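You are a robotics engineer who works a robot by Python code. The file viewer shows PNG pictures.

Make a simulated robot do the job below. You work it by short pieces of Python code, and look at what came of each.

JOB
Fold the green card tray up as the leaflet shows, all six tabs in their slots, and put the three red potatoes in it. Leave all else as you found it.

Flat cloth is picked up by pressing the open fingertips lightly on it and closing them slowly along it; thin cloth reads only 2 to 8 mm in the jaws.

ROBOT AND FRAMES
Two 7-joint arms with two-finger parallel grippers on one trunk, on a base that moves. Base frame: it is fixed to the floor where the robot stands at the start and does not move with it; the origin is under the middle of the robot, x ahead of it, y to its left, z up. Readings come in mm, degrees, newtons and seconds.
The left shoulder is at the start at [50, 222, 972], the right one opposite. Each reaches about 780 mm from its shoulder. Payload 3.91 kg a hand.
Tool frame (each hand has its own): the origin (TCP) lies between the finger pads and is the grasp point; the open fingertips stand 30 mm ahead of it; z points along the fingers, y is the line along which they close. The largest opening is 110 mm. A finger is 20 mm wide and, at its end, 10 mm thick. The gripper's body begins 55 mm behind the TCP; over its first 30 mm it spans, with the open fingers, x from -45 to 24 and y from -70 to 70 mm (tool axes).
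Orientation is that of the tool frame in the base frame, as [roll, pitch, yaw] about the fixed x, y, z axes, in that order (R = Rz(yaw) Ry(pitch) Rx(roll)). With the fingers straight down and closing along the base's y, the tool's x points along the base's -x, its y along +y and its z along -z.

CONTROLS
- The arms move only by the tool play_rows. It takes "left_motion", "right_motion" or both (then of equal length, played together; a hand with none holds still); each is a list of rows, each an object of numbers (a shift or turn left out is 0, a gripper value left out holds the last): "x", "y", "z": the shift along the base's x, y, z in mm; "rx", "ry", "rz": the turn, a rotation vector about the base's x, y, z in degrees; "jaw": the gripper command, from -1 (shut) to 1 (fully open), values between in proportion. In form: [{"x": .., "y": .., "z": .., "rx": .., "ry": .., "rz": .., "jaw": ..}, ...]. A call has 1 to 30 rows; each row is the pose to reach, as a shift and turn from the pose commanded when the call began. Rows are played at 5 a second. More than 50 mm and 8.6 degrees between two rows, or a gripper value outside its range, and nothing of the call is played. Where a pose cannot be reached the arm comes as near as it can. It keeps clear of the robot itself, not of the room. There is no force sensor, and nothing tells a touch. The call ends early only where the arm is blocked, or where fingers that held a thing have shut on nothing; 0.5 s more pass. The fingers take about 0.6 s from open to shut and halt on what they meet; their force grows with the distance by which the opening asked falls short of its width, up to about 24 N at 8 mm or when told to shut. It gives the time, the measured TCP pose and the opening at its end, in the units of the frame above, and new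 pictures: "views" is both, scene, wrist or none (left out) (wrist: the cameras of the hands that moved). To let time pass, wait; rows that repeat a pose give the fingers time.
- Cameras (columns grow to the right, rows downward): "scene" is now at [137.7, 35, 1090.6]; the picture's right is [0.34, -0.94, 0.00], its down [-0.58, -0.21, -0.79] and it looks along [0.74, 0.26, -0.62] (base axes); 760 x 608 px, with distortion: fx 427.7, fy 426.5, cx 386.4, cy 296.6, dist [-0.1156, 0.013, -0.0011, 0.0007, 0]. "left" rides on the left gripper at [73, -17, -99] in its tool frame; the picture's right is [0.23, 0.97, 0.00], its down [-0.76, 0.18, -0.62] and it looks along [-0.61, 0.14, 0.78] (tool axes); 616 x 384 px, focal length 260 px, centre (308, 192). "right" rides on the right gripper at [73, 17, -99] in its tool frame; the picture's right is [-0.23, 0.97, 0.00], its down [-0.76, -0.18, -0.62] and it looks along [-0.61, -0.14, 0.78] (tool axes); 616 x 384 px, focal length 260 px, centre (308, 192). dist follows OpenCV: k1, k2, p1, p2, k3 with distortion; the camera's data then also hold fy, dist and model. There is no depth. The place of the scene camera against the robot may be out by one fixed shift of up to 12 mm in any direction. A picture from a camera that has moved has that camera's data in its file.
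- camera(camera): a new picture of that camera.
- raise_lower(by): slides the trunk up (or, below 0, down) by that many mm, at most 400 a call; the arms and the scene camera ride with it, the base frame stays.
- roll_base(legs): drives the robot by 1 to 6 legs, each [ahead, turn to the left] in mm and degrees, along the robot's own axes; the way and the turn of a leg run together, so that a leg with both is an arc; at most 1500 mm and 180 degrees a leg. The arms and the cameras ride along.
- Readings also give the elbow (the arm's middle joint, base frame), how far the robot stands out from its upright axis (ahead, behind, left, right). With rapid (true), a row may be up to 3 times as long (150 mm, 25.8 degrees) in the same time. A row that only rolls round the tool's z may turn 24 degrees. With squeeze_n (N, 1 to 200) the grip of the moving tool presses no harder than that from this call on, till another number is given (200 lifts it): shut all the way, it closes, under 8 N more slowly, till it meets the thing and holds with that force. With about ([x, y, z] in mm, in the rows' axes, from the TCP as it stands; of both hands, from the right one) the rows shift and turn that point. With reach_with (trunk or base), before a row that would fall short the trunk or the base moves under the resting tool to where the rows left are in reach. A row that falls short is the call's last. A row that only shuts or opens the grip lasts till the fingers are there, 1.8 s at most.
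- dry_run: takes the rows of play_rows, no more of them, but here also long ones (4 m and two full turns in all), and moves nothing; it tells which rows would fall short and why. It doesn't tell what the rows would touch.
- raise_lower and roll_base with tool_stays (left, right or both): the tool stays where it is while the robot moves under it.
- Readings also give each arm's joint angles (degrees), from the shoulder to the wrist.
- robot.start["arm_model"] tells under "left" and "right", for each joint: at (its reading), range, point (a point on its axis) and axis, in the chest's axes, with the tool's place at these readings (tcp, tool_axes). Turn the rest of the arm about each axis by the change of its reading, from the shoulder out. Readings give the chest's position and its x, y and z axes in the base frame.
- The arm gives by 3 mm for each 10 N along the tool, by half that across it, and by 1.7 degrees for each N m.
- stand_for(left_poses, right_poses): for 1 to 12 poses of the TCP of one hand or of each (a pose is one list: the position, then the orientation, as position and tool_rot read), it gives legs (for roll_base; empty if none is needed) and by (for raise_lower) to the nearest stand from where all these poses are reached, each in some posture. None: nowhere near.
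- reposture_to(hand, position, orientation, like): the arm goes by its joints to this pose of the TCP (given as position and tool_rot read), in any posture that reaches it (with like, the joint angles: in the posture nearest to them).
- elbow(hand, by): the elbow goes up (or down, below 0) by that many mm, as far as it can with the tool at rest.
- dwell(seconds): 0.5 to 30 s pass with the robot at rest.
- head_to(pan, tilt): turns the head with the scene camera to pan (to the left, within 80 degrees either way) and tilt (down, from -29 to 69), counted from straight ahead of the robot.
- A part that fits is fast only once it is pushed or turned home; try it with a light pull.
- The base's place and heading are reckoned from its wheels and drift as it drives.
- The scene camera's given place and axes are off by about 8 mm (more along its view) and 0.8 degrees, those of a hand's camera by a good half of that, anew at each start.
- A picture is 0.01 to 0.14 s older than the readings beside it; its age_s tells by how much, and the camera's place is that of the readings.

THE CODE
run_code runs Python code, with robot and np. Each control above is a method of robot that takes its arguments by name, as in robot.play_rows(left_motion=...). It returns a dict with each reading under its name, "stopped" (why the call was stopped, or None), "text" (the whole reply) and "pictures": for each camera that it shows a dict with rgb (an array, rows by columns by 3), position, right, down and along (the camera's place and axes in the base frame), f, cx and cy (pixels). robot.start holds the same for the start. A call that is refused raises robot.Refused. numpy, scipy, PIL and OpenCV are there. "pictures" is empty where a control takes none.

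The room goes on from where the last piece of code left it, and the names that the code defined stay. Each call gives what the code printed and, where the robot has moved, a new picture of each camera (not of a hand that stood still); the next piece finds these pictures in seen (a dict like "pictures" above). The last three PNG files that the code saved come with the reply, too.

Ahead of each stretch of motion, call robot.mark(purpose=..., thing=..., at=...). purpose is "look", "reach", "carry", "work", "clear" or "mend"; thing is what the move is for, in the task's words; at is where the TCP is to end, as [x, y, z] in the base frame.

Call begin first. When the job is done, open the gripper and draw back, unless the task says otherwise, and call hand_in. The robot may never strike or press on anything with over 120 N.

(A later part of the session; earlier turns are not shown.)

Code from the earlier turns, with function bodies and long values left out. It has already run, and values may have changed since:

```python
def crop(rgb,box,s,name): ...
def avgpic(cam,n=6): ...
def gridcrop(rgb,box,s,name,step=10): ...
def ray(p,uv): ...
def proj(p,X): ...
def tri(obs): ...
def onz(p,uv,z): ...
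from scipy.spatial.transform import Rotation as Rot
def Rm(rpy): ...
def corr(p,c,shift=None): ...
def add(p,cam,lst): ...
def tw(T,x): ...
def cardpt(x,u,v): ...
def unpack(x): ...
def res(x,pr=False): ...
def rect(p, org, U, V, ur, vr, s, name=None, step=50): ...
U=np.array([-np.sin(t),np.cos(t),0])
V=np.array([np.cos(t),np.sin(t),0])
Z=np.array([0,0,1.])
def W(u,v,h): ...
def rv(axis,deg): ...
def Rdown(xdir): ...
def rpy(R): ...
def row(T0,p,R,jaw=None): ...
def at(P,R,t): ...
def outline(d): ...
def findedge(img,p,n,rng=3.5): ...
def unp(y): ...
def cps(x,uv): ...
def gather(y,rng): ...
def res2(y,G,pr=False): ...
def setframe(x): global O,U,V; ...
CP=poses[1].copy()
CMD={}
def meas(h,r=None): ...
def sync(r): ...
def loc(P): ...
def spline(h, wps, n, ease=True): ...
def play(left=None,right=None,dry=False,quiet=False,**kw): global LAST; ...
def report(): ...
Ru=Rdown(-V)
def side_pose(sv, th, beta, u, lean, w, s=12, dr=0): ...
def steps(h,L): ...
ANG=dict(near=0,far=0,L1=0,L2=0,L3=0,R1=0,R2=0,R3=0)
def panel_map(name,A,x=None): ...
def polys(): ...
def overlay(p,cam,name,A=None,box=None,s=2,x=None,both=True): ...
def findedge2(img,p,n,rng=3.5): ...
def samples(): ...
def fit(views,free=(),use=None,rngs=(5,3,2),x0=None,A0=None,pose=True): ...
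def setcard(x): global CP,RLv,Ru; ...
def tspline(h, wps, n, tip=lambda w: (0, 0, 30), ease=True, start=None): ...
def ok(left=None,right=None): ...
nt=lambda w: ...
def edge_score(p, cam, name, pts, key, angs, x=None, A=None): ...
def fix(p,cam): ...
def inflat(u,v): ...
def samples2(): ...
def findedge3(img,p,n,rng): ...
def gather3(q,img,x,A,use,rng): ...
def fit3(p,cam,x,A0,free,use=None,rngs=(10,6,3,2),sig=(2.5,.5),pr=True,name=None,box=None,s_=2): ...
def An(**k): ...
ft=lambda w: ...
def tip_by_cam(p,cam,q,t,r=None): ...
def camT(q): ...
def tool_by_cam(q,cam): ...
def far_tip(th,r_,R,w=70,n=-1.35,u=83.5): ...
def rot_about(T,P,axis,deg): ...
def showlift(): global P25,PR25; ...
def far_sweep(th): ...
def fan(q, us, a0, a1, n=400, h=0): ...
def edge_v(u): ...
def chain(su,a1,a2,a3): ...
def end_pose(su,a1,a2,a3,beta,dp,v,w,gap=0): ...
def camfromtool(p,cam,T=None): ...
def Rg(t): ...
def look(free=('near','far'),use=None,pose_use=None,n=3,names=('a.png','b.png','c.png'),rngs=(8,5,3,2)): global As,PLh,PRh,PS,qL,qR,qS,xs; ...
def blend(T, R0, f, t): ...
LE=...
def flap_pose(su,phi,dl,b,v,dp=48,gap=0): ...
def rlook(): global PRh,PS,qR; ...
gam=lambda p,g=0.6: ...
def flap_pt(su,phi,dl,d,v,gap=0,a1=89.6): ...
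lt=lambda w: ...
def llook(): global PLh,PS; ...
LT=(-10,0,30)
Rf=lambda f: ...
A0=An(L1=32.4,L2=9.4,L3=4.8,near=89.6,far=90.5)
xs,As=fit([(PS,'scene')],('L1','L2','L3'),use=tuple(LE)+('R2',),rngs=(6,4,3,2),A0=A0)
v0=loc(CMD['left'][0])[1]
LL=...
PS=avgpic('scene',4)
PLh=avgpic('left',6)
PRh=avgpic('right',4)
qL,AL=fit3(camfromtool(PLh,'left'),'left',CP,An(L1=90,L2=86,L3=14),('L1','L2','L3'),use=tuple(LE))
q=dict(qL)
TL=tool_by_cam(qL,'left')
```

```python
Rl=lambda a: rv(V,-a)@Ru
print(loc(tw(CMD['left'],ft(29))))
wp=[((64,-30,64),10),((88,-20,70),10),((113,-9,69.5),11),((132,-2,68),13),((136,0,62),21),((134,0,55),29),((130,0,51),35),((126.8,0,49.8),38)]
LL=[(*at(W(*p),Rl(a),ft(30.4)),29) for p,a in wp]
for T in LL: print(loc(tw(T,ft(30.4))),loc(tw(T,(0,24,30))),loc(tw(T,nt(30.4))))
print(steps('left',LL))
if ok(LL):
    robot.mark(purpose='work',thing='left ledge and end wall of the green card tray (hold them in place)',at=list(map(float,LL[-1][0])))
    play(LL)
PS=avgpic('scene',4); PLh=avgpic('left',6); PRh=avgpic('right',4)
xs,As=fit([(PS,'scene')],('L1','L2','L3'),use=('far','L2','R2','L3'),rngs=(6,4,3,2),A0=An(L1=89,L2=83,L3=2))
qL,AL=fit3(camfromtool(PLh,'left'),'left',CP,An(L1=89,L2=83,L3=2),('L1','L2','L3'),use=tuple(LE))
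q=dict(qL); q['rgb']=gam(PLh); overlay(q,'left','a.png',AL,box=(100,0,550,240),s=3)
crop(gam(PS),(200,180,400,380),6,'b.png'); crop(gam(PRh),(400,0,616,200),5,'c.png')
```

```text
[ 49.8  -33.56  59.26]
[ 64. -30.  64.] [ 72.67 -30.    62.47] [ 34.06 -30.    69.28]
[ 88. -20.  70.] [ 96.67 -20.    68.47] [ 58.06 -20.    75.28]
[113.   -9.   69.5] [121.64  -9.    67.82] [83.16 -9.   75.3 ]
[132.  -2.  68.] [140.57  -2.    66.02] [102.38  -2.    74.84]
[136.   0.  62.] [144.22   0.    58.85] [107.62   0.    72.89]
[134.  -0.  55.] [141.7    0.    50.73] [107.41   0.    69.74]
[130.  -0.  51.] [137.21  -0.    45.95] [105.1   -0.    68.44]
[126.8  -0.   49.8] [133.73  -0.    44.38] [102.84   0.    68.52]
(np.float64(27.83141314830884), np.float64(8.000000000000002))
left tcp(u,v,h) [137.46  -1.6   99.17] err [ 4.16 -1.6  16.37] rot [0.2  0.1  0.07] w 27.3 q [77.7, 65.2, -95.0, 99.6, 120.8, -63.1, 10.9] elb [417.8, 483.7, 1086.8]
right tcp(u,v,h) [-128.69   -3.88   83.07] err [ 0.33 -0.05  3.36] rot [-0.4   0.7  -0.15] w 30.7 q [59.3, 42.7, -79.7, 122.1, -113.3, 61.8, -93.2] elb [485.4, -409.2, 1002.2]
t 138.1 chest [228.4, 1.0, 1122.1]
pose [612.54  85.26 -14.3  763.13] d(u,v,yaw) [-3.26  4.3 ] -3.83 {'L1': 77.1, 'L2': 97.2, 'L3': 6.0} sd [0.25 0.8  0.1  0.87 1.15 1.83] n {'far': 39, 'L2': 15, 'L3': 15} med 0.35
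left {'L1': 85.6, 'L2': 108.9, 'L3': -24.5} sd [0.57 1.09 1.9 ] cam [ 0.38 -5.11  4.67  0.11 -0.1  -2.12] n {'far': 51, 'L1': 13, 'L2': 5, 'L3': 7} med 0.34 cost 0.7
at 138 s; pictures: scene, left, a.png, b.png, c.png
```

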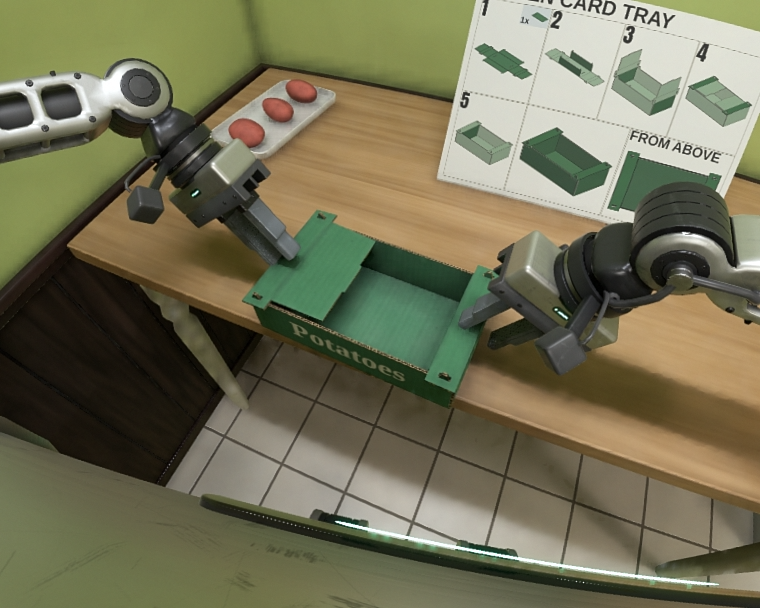

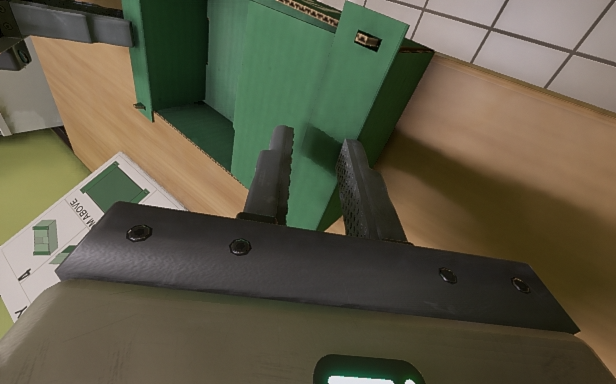

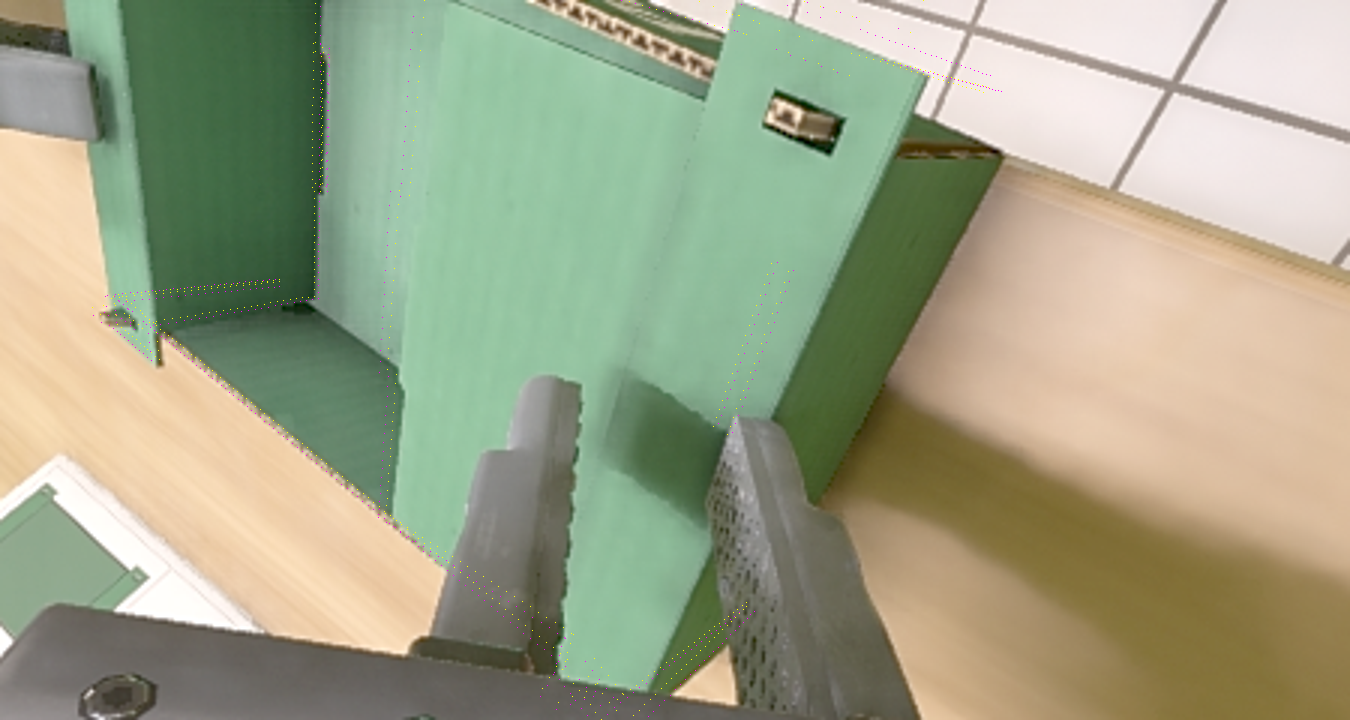

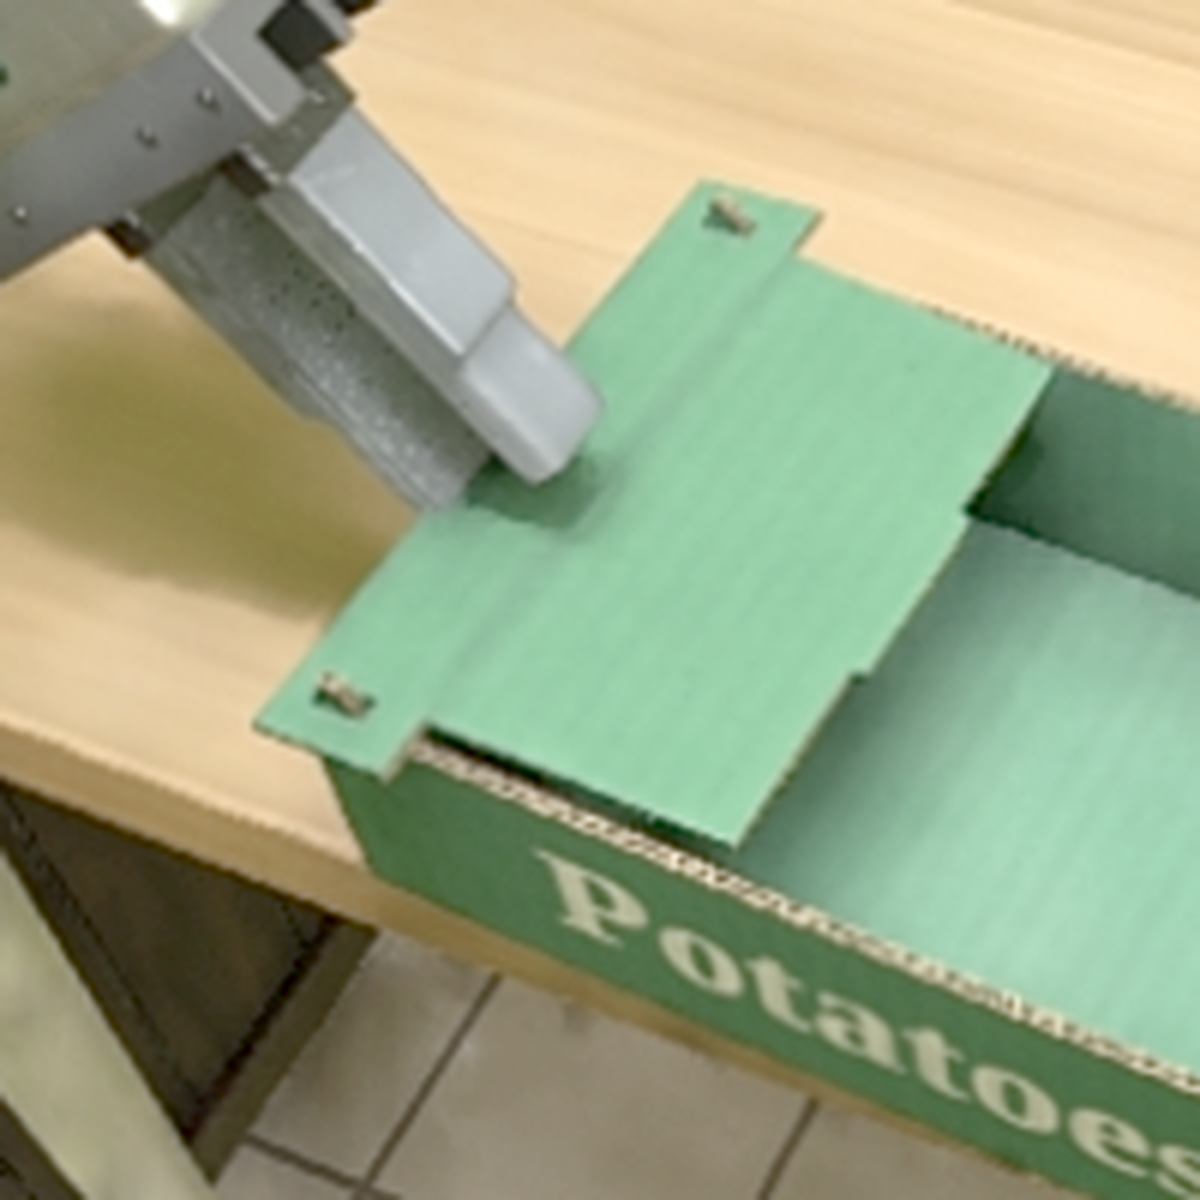

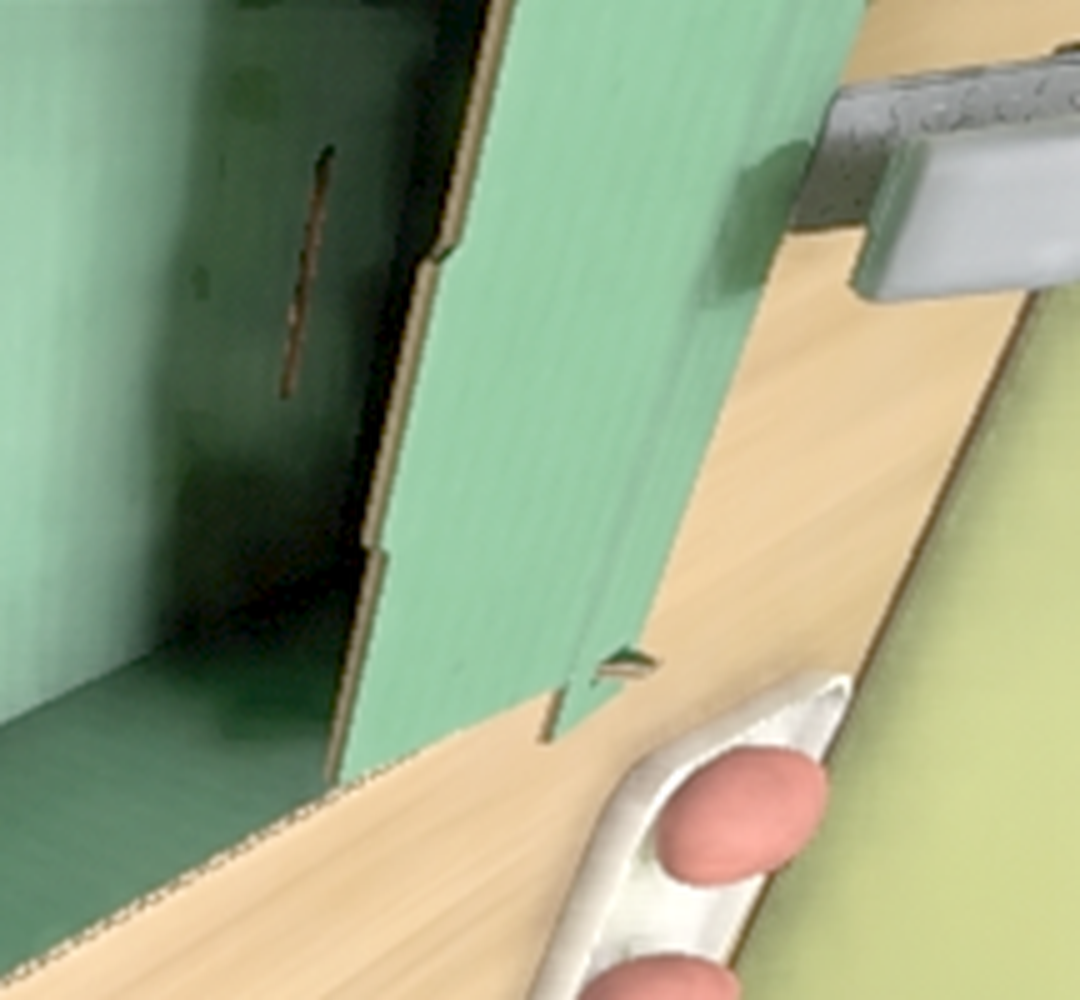

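```python
q=fix(PS,'scene')
for nm,uv,h in [('Lno',(200+253/6-.5,180+722/6-.5),65.8),('Lfo',(200+700/6-.5,180+180/6-.5),65.8),('Lni',(200+385/6-.5,180+772/6-.5),68),('Lfi',(200+825/6-.5,180+210/6-.5),68)]: print(nm,loc(onz(q,uv,763.13+h)))
gridcrop(gam(PS),(400,250,520,420),7,'a.png')
print(loc(tw(meas('left'),ft(27.3))))
```

```text
Lno [139.56 -67.84  65.8 ]
Lfo [130.04  92.59  65.8 ]
Lni [109.19 -69.19  68.  ]
Lfi [99.23 92.05 68.  ]
[129.8   -1.7   67.11]
at 138 s; pictures: a.png
```

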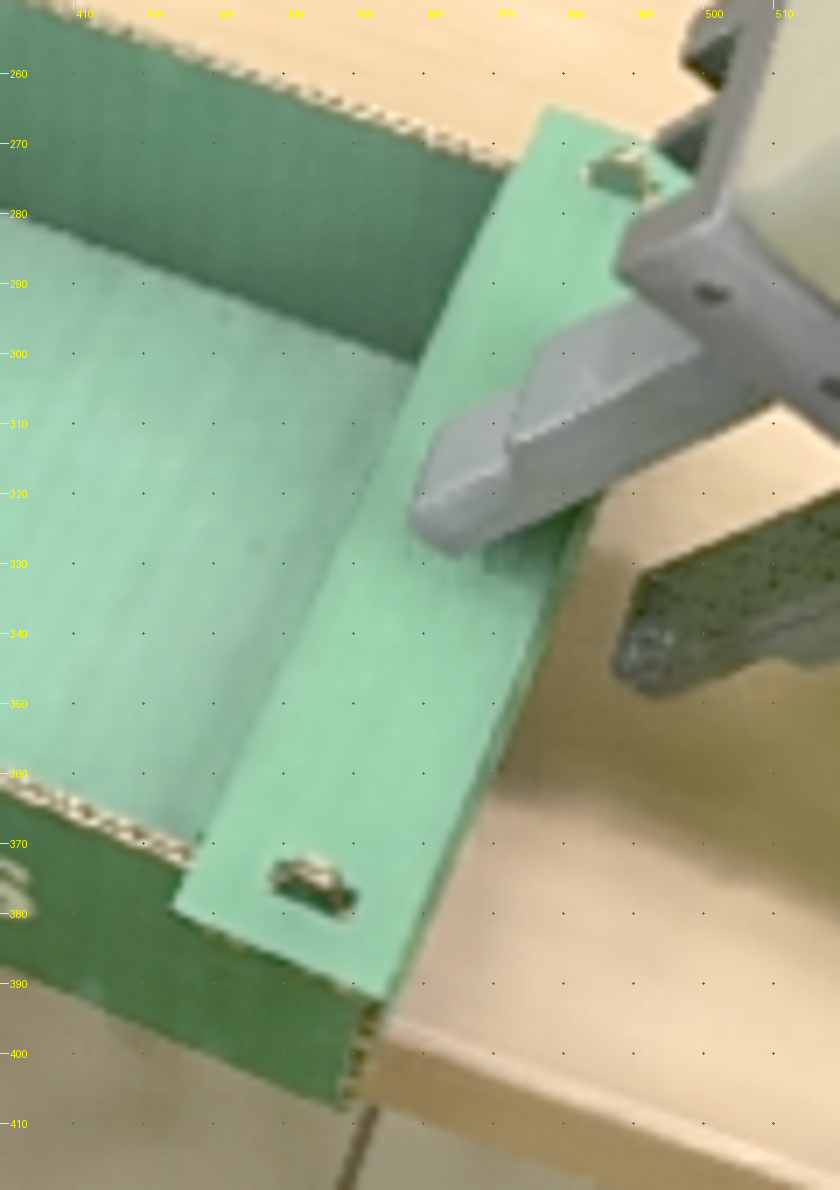

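```python
pts={nm:loc(onz(q,uv,763.13+h)) for nm,uv,h in [('Rni',(424.3,379.3),66),('Rfi',(477.5,264.5),66),('Rno',(454.5,392.3),65.8)]}; print(pts)
c=W(7,5,0); x0=np.array([c[0],c[1],CP[2]-3.4,CP[3]])
xs,As=fit([(PS,'scene')],('L1','L2','L3','R1'),use=('far','near','L2','R2','L3'),rngs=(4,3,2),A0=An(L1=87,L2=88,L3=2,R1=89,R2=91),x0=x0)
qL,AL=fit3(camfromtool(PLh,'left'),'left',xs,An(L1=87,L2=88,L3=2),('L1','L2','L3'),use=tuple(LE),rngs=(6,4,3,2))
qq=dict(qL); qq['rgb']=gam(PLh); overlay(qq,'left','a.png',AL,box=(100,0,550,240),s=3,x=xs)
qq=dict(PS); qq['rgb']=gam(PS); overlay(qq,'scene','b.png',As,box=(230,200,510,420),s=5,x=xs)
```

```text
{'Rni': array([-79.15, -81.63,  66.  ]), 'Rfi': array([-89.09,  79.68,  66.  ]), 'Rno': array([-110.46,  -83.71,   65.8 ])}
pose [615.56  98.04 -13.96 763.13] d(u,v,yaw) [9.86 4.96] -3.49 {'L1': 89.4, 'L2': 86.5, 'L3': 4.9, 'R1': 90.0} sd [0.19 0.29 0.1  0.37 1.07 1.78 0.46] n {'near': 16, 'far': 39, 'L2': 15, 'L3': 16, 'R2': 4} med 0.4
left {'L1': 93.9, 'L2': 81.7, 'L3': 6.5} sd [0.34 1.25 1.91] cam [-6.09 -3.49 -0.32 -0.91  0.87  0.04] n {'far': 56, 'L1': 20, 'L2': 16, 'L3': 7} med 0.18 cost 0.415
at 138 s; pictures: a.png, b.png
```

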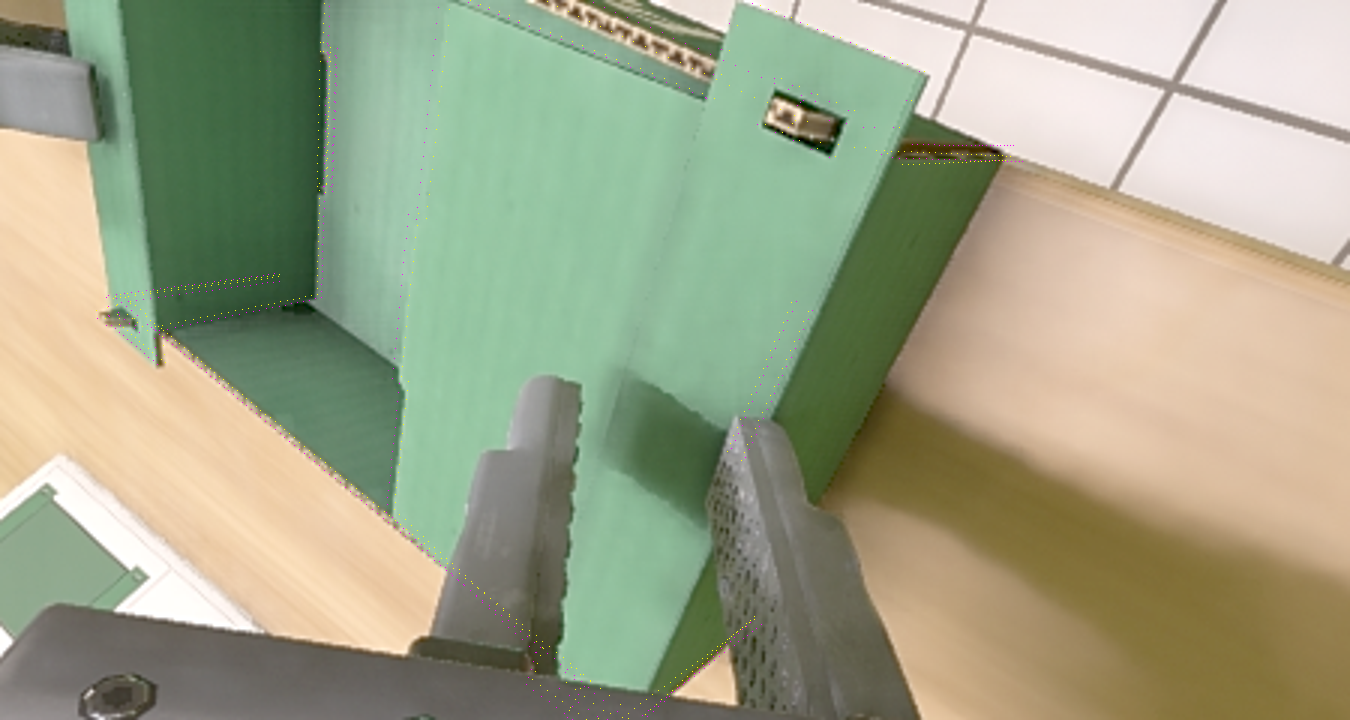

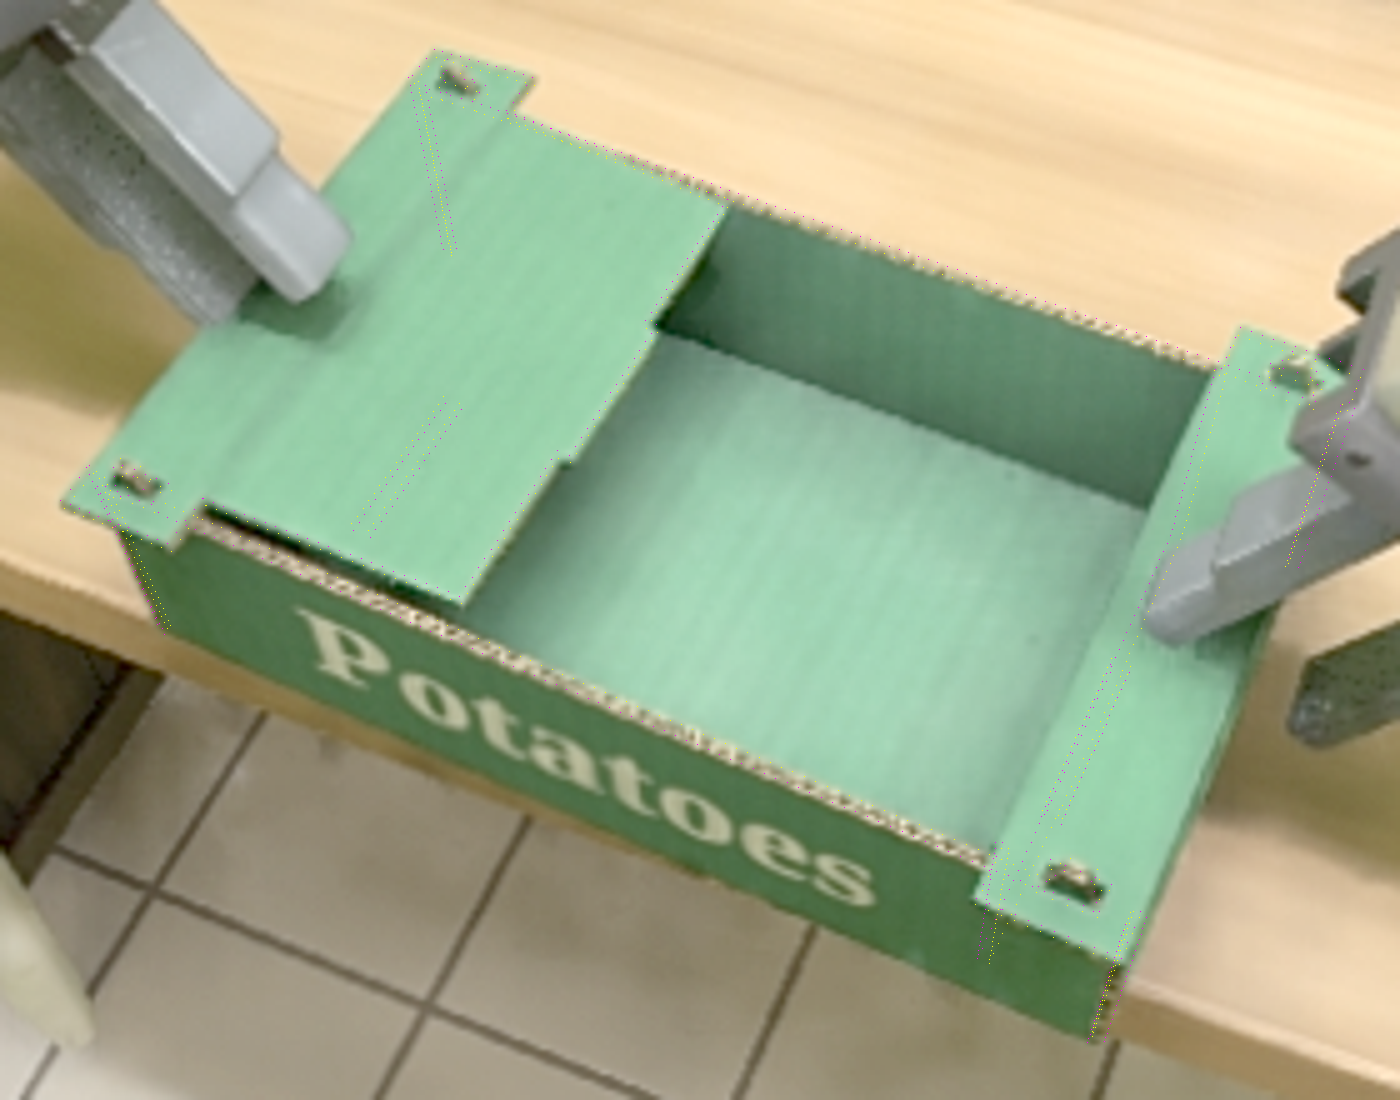

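```python
pL,RL_=CMD['left']
LL=[(pL+Z*dz+U*du-V*dv,RL_,29) for dz,du,dv in ((7,1.8,0.6),(12,3.2,1.1))]
robot.mark(purpose='mend',thing='left end wall of the green card tray (ease the pressure)',at=list(map(float,LL[-1][0])))
play(LL)
def corners(p,L):
    q=fix(p,'scene'); return {nm:loc(onz(q,uv,763.13+h)) for nm,uv,h in L}
PS=avgpic('scene',5); PLh=avgpic('left',6)
c=W(11.5,5,0); x0=np.array([c[0],c[1],xs[2],CP[3]])
xs,As=fit([(PS,'scene')],('L1','L2','L3','R1'),use=('far','near','L2','R2','L3'),rngs=(3,2,2),A0=An(L1=90,L2=86,L3=4,R1=89,R2=91),x0=x0)
qL,AL=fit3(camfromtool(PLh,'left'),'left',xs,As,('L1','L2','L3'),use=tuple(LE),rngs=(6,4,3,2))
qq=dict(qL); qq['rgb']=gam(PLh); overlay(qq,'left','a.png',AL,box=(100,0,550,240),s=3,x=xs)
qq=dict(PS); qq['rgb']=gam(PS); overlay(qq,'scene','b.png',As,box=(230,200,510,420),s=5,x=xs)
```

```text
left tcp(u,v,h) [136.51  -1.22 101.67] err [ 0.02 -0.12  6.87] rot [ 0.3   0.3  -0.03] w 29.5 q [77.8, 65.4, -94.8, 100.2, 120.5, -63.3, 11.4] elb [420.2, 484.8, 1088.5]
right tcp(u,v,h) [-128.77   -3.76   82.97] err [0.25 0.07 3.26] rot [-0.2   0.6  -0.15] w 31.1 q [59.4, 42.7, -79.6, 122.3, -113.0, 61.8, -93.2] elb [484.2, -406.4, 1006.0]
t 138.8 chest [229.7, 1.6, 1119.8]
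pose [615.64  98.12 -14.11 763.13] d(u,v,yaw) [9.96 5.02] -3.64 {'L1': 89.6, 'L2': 86.8, 'L3': 4.1, 'R1': 90.2} sd [0.18 0.25 0.11 0.34 1.21 1.89 0.44] n {'near': 16, 'far': 38, 'L2': 15, 'L3': 16, 'R2': 5} med 0.35
left {'L1': 94.5, 'L2': 85.8, 'L3': -0.5} sd [0.35 1.38 2.2 ] cam [-3.57 -3.97  0.83 -0.88  0.52  0.05] n {'far': 55, 'L1': 21, 'L2': 18, 'L3': 6} med 0.22 cost 0.463
at 139 s; pictures: scene, a.png, b.png
```

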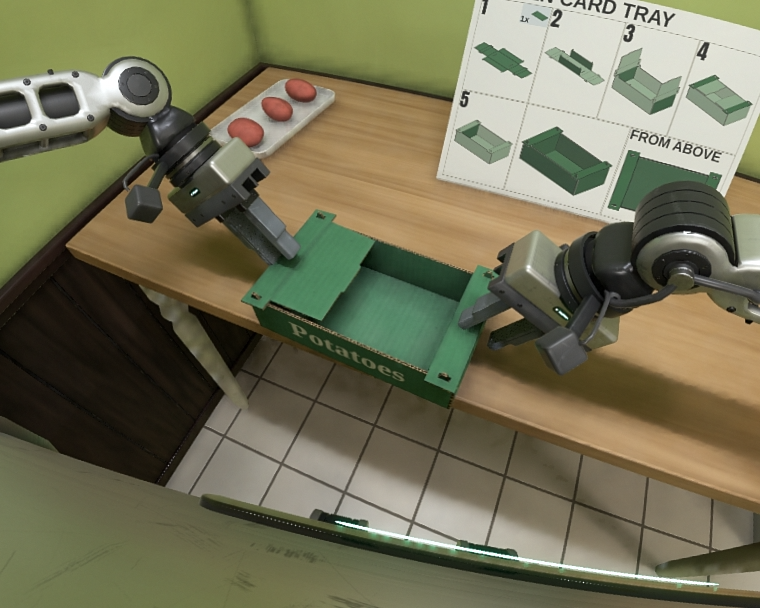

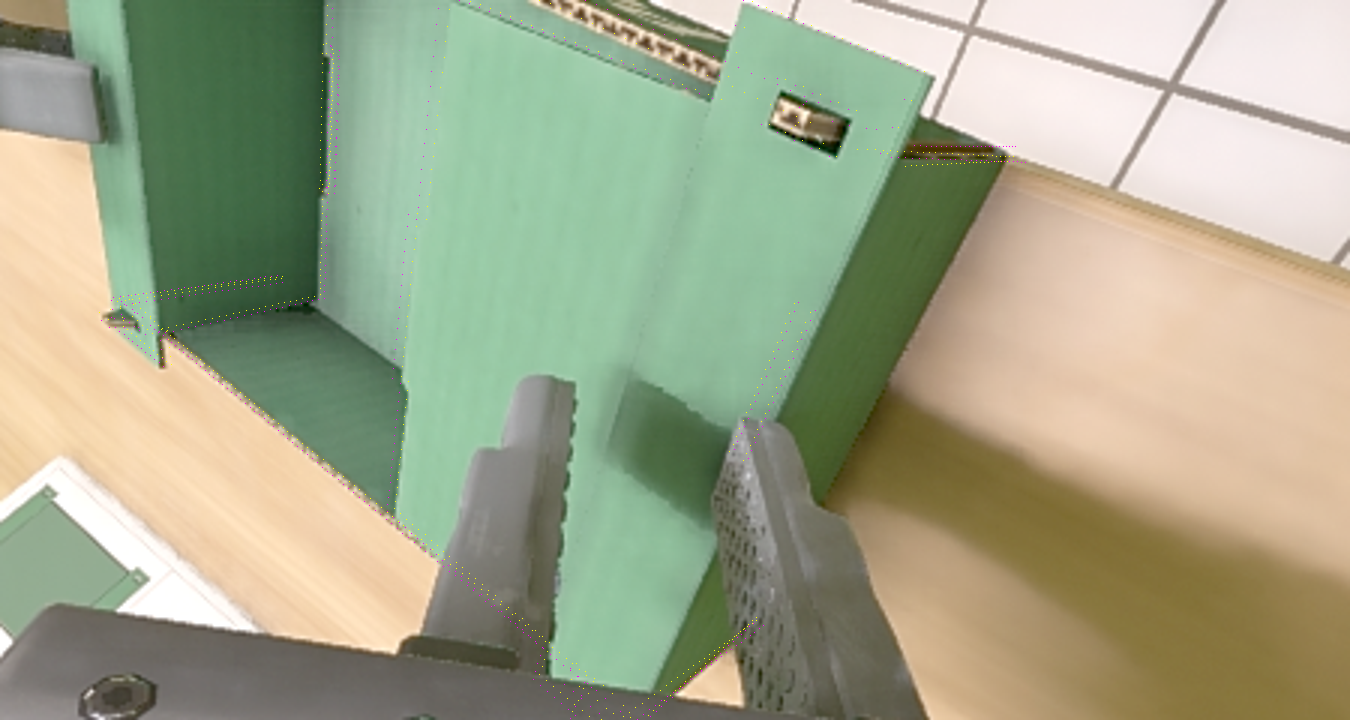

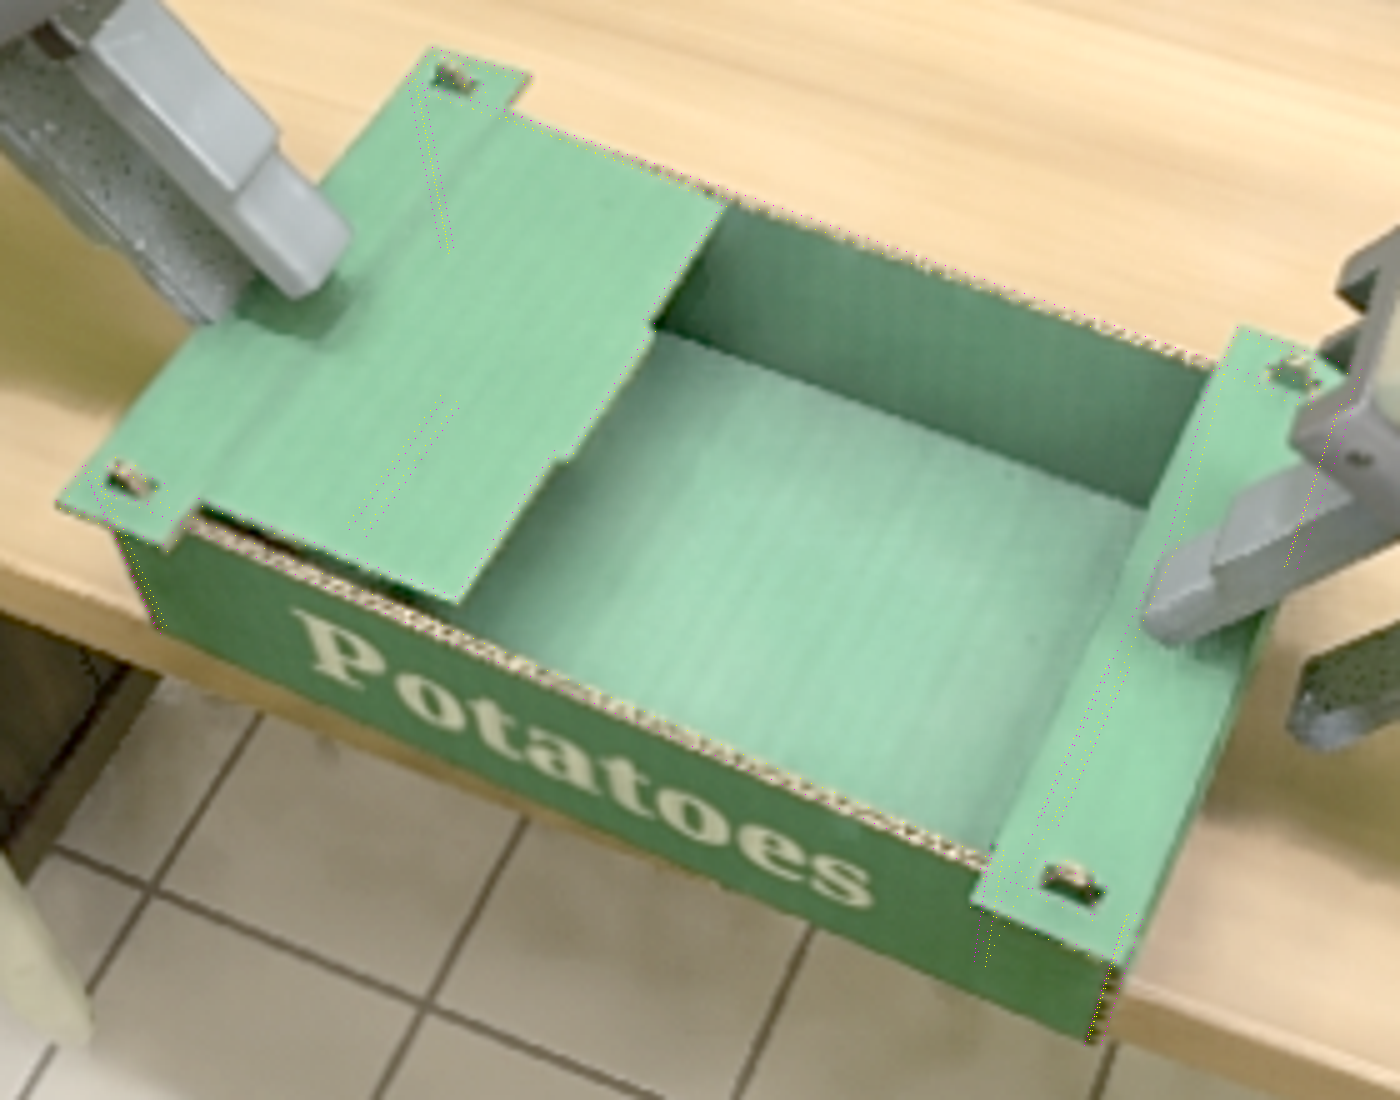

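```python
setcard(xs); print('left tip',loc(tw(meas('left'),ft(29.5))),'right tip',loc(tw(CMD['right'],(0,0,30))))
Rq=rv(V,28)@Rdown(-U); print(Rq[:,0]@U,Rq[:,0]@Z,Rq[:,2]@U)
def rflap(phi,dl,d,gap=0,dz=0):
    P3_,rad,out,al=chain(1,89.6,180-89.6-dl,phi+dl)
    g=max(0,-(Rq[:,0]*19)@out)
    return (*at(flap_pt(1,phi,dl,d,0,gap+g)+Z*dz,Rq,LT),0)
T1=rflap(0,3,45,gap=7)
R0=CMD['right'][1]; dR=Rot.from_matrix(Rq@R0.T).as_rotvec(); Rf=lambda f: Rot.from_rotvec(dR*f).as_matrix()@R0
p0=loc(tw(CMD['right'],(0,0,30)))
LR=tspline('right',[(0.2,W(p0[0]-3,p0[1],90),Rf(0.06),29),(0.5,W(-70,0,108),Rf(0.45),5),(0.8,W(12,0,98),Rf(0.85),0),(1,tw(T1,(0,0,30)),Rq,0)],16)
LR+=[rflap(*a) for a in [(6,3,45),(19,2,46),(33,2,47),(46,2,48),(58,2,48),(68,2,47.5)]]
print(steps('right',LR))
for T in LR: print(loc(tw(T,(0,0,30))), min((loc(tw(T,(x,y,30))).round().tolist() for x in(-10,10) for y in(-T[2]/2-10,T[2]/2+10)),key=lambda a:a[2]), loc(tw(T,(73,17,-99))).round())
if ok(None,LR):
    robot.mark(purpose='reach',thing='left inner flap of the green card tray',at=list(map(float,T1[0])))
    play(None,LR[:16])
```

```text
left tip [119.23 -14.02  68.91] right tip [-124.3    -1.06   53.72]
-0.8829475928589269 -0.46947156278589075 0.46947156278589075
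(np.float64(19.255198756406305), np.float64(8.475362864004522))
[-124.99   -1.06   60.89] [-145.0, 11.0, 49.0] [-181.  -70.  181.]
[-126.35   -1.06   75.79] [-149.0, -8.0, 63.0] [-184.  -71.  195.]
[-127.26   -1.06   88.57] [-150.0, -7.0, 76.0] [-187.  -71.  206.]
[-124.61   -0.98   94.57] [-147.0, -6.0, 82.0] [-188.  -71.  210.]
[-115.1    -0.73   99.8 ] [-135.0, -4.0, 89.0] [-185.  -71.  211.]
[-101.12   -0.4   104.06] [-119.0, -2.0, 94.0] [-180.  -69.  210.]
[-85.23  -0.12 106.94] [-101.0, -0.0, 98.0] [-173.  -66.  208.]
[-70.  -0. 108.] [-84.0, 1.0, 100.0] [-165.  -62.  205.]
[-53.92  -0.   107.41] [-67.0, 3.0, 100.0] [-156.  -57.  201.]
[-35.24  -0.   105.8 ] [-48.0, 4.0, 99.0] [-143.  -51.  195.]
[-16.19   0.   103.42] [-28.0, 5.0, 97.0] [-130.  -44.  190.]
[  1.03  -0.   100.52] [-10.0, 7.0, 95.0] [-117.  -37.  184.]
[14.37 -0.   97.22] [4.0, 8.0, 92.0] [-106.  -31.  179.]
[26.65 -0.   90.36] [17.0, 9.0, 85.0] [-96. -25. 171.]
[36.83 -0.   82.41] [28.0, 10.0, 78.0] [-88. -19. 162.]
[41.07  0.   78.59] [32.0, 10.0, 74.0] [-84. -17. 158.]
[40.43 -0.   65.04] [32.0, 10.0, 60.0] [-85. -17. 145.]
[41.13  0.   49.91] [32.0, 10.0, 45.0] [-84. -17. 130.]
[45.87  0.   36.33] [37.0, 10.0, 32.0] [-79. -17. 116.]
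[51.7   0.   27.19] [43.0, 10.0, 23.0] [-73. -17. 107.]
[59.42  0.   20.79] [51.0, 10.0, 16.0] [-66. -17. 100.]
[66.96  0.   17.23] [58.0, 10.0, 13.0] [-58. -17.  97.]
left tcp(u,v,h) [125.97 -13.98 101.67] err [0.08 0.17 6.87] rot [ 0.22  0.29 -0.03] w 29.5 q [77.8, 65.5, -94.8, 100.3, 120.5, -63.1, 11.4] elb [420.2, 484.8, 1088.5]
right tcp(u,v,h) [ 26.6    0.49 103.57] err [-0.39  0.49 -1.52] rot [-0.26  0.1  -0.13] w 0.0 q [74.9, 9.3, -89.9, 96.5, -111.4, 62.0, -166.7] elb [566.9, -248.1, 1040.5]
t 143.1 chest [230.0, 1.6, 1120.1]
at 143 s; pictures: scene, right
```

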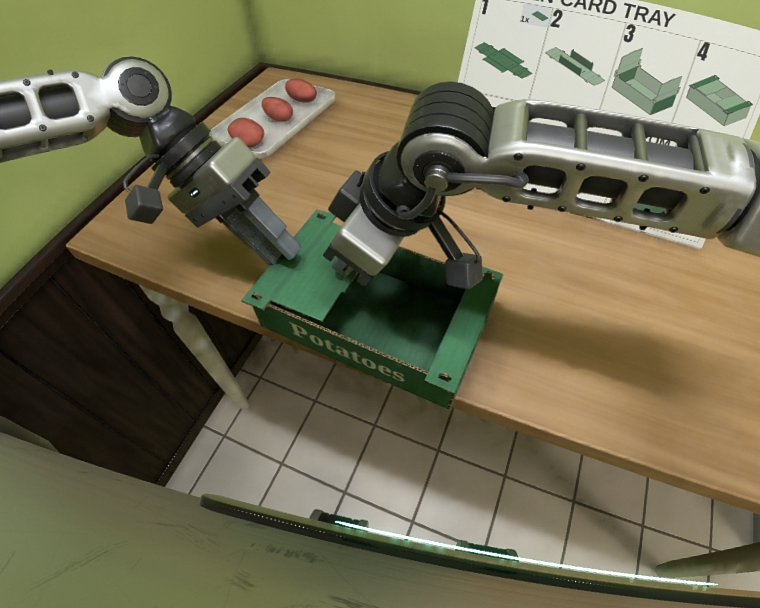

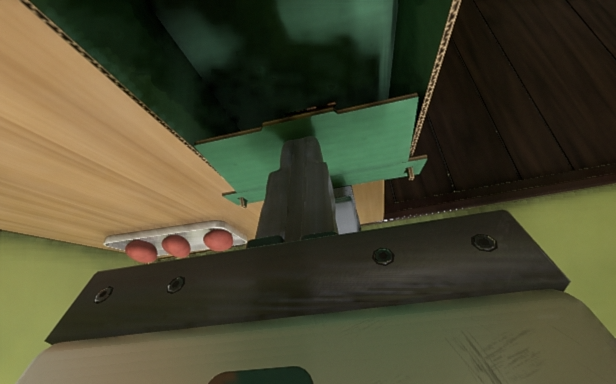

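```python
LR=[rflap(*a,dz=1.5) for a in [(6,3,45),(19,2,46),(33,2,47),(46,2,48),(58,2,48),(68,2,47.5),(73,2,47)]]
ok(None,LR+[rflap(82,4,46,dz=1.5),rflap(92,5,45,dz=1.5)])
pL,RL_=CMD['left']; LL=[(pL+Z*dz,RL_,29) for dz in (0,0,0,0,1,2,2.5)]
if ok(LL,LR):
    robot.mark(purpose='work',thing='left inner flap of the green card tray (fold it down)',at=list(map(float,LR[-1][0])))
    play(LL,LR)
def rl2():
    global PS,PLh,PRh
    PS=avgpic('scene',3); PRh=avgpic('right',8); PLh=avgpic('left',4)
    gridcrop(gam(PRh,0.4),(200,80,400,170),7,'a.png'); crop(gam(PLh),(150,0,500,240),3.5,'b.png')
    q=fix(PRh,'right'); print('slot',proj(q,np.array([W(92.3,23,0),W(92.3,-23,0)])))
rl2()
```

```text
left tcp(u,v,h) [126.63 -14.24 101.57] err [ 0.74 -0.1   4.27] rot [0.01 0.2  0.07] w 30.2 q [77.8, 65.5, -94.7, 100.3, 120.4, -63.1, 11.5] elb [420.2, 484.8, 1088.5]
right tcp(u,v,h) [55.78  0.89 42.67] err [-1.1   0.89 -1.54] rot [-0.18 -0.   -0.18] w 0.0 q [69.2, 2.9, -94.1, 84.9, -115.2, 55.8, -170.0] elb [560.6, -214.8, 1013.5]
t 145.0 chest [230.2, 1.5, 1120.1]
slot [[276.72 155.59]
 [343.81 142.21]]
at 145 s; pictures: scene, right, a.png, b.png
```

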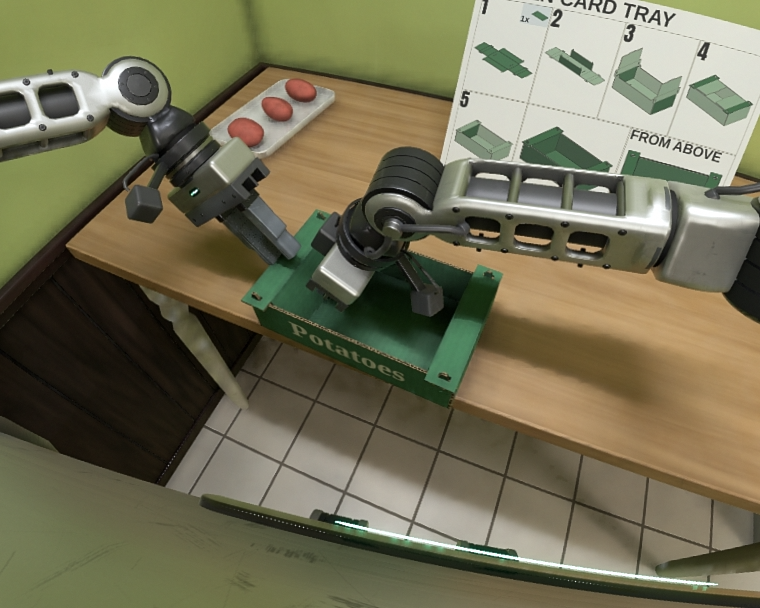

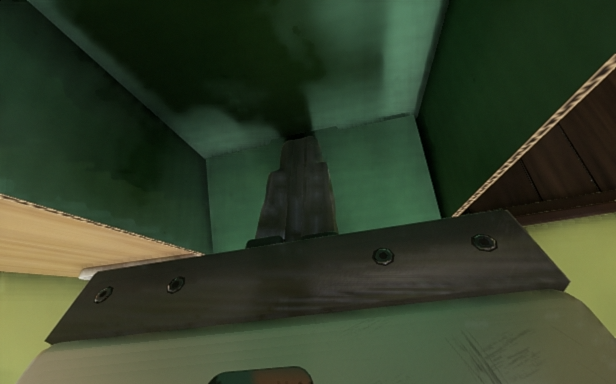

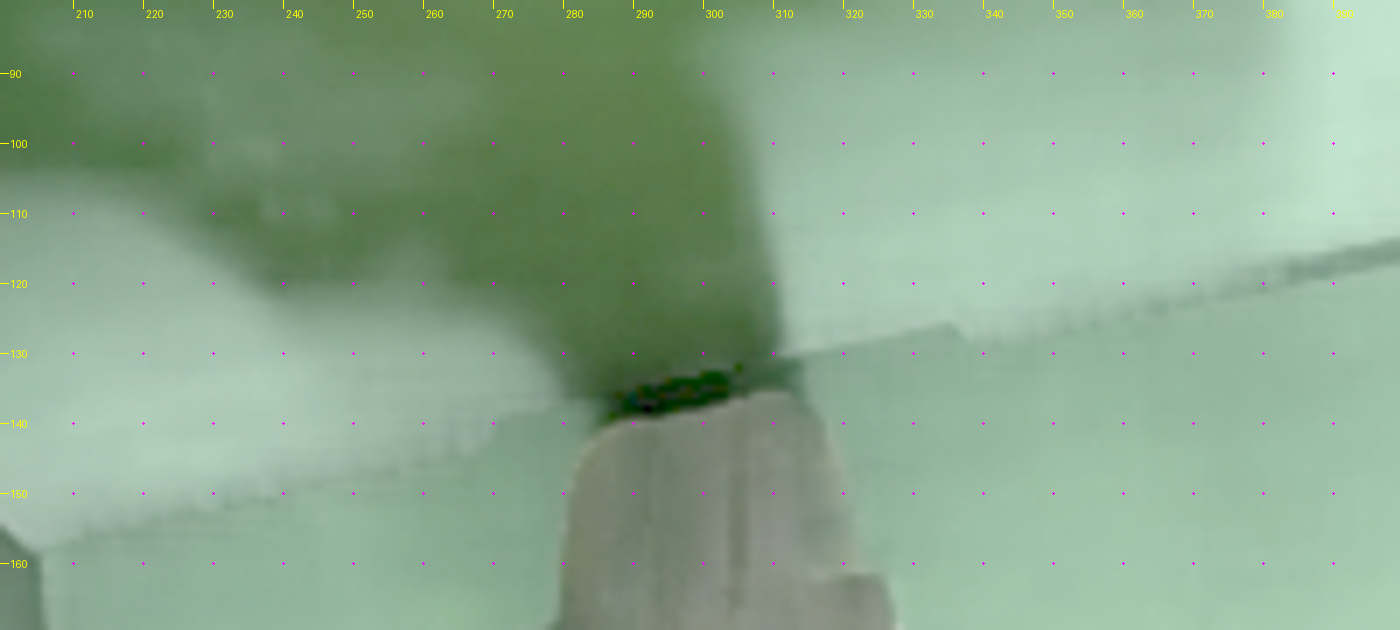

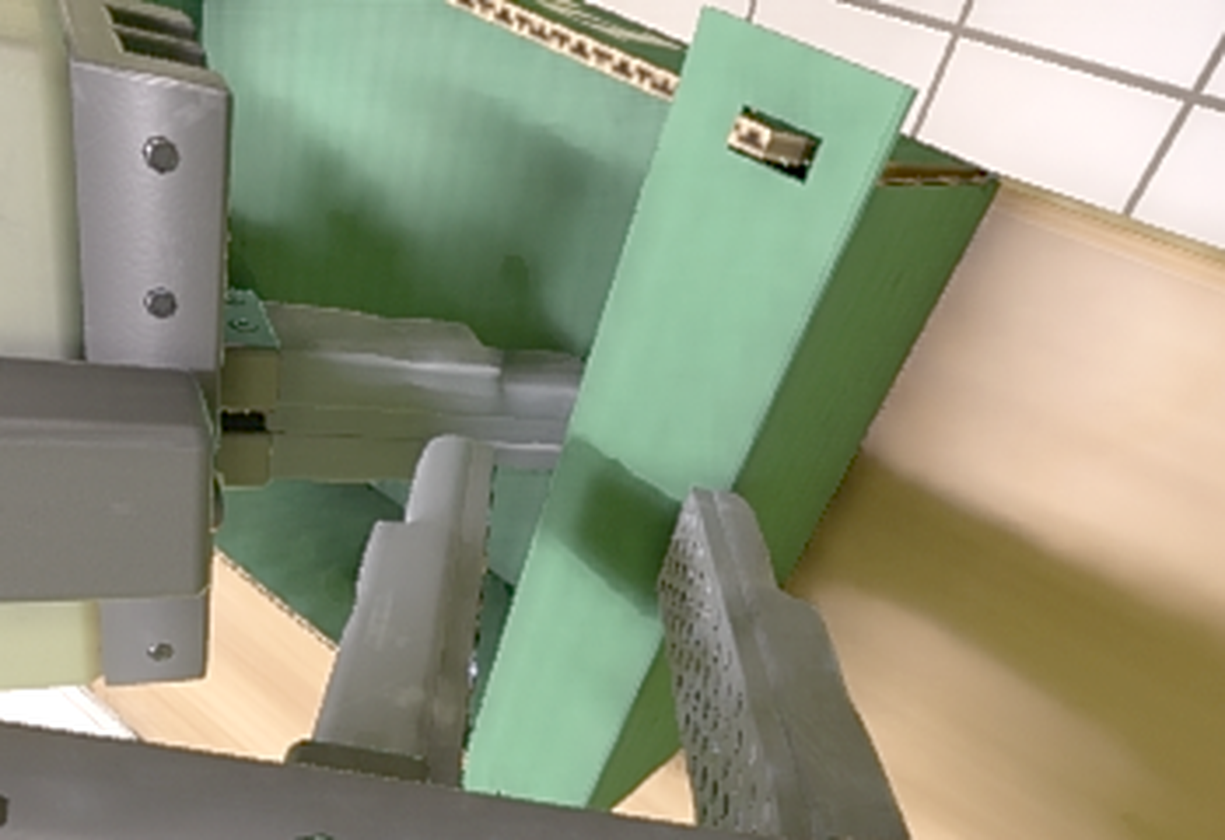

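```python
pR,RR_=CMD['right']
LR=[(pR+U*du+Z*dz,RR_,0) for du,dz in ((3,1.2),(6.5,2.4),(9.5,3.2),(12,3.6),(14,3.8))]
if ok(None,LR):
    robot.mark(purpose='work',thing='left inner flap of the green card tray (push its tab to the slot)',at=list(map(float,LR[-1][0])))
    play(None,LR)
rl2(); print(loc(tw(meas('right'),LT)))
```

```text
left tcp(u,v,h) [130.   -13.96 100.07] err [4.11 0.19 2.77] rot [-0.15  0.71  0.47] w 28.4 q [77.8, 66.0, -94.7, 100.3, 119.9, -62.9, 11.4] elb [416.7, 488.6, 1091.9]
right tcp(u,v,h) [63.61  2.11 46.67] err [-7.27  2.11 -1.34] rot [-0.35 -0.8  -0.47] w 0.0 q [69.9, 0.8, -93.7, 82.4, -114.1, 56.8, -170.4] elb [560.1, -203.4, 1017.7]
t 146.4 chest [230.8, 0.6, 1119.3]
slot [[275.85 144.9 ]
 [345.56 130.47]]
[86.22  2.44 24.56]
at 146 s; pictures: scene, right, left, a.png, b.png
```

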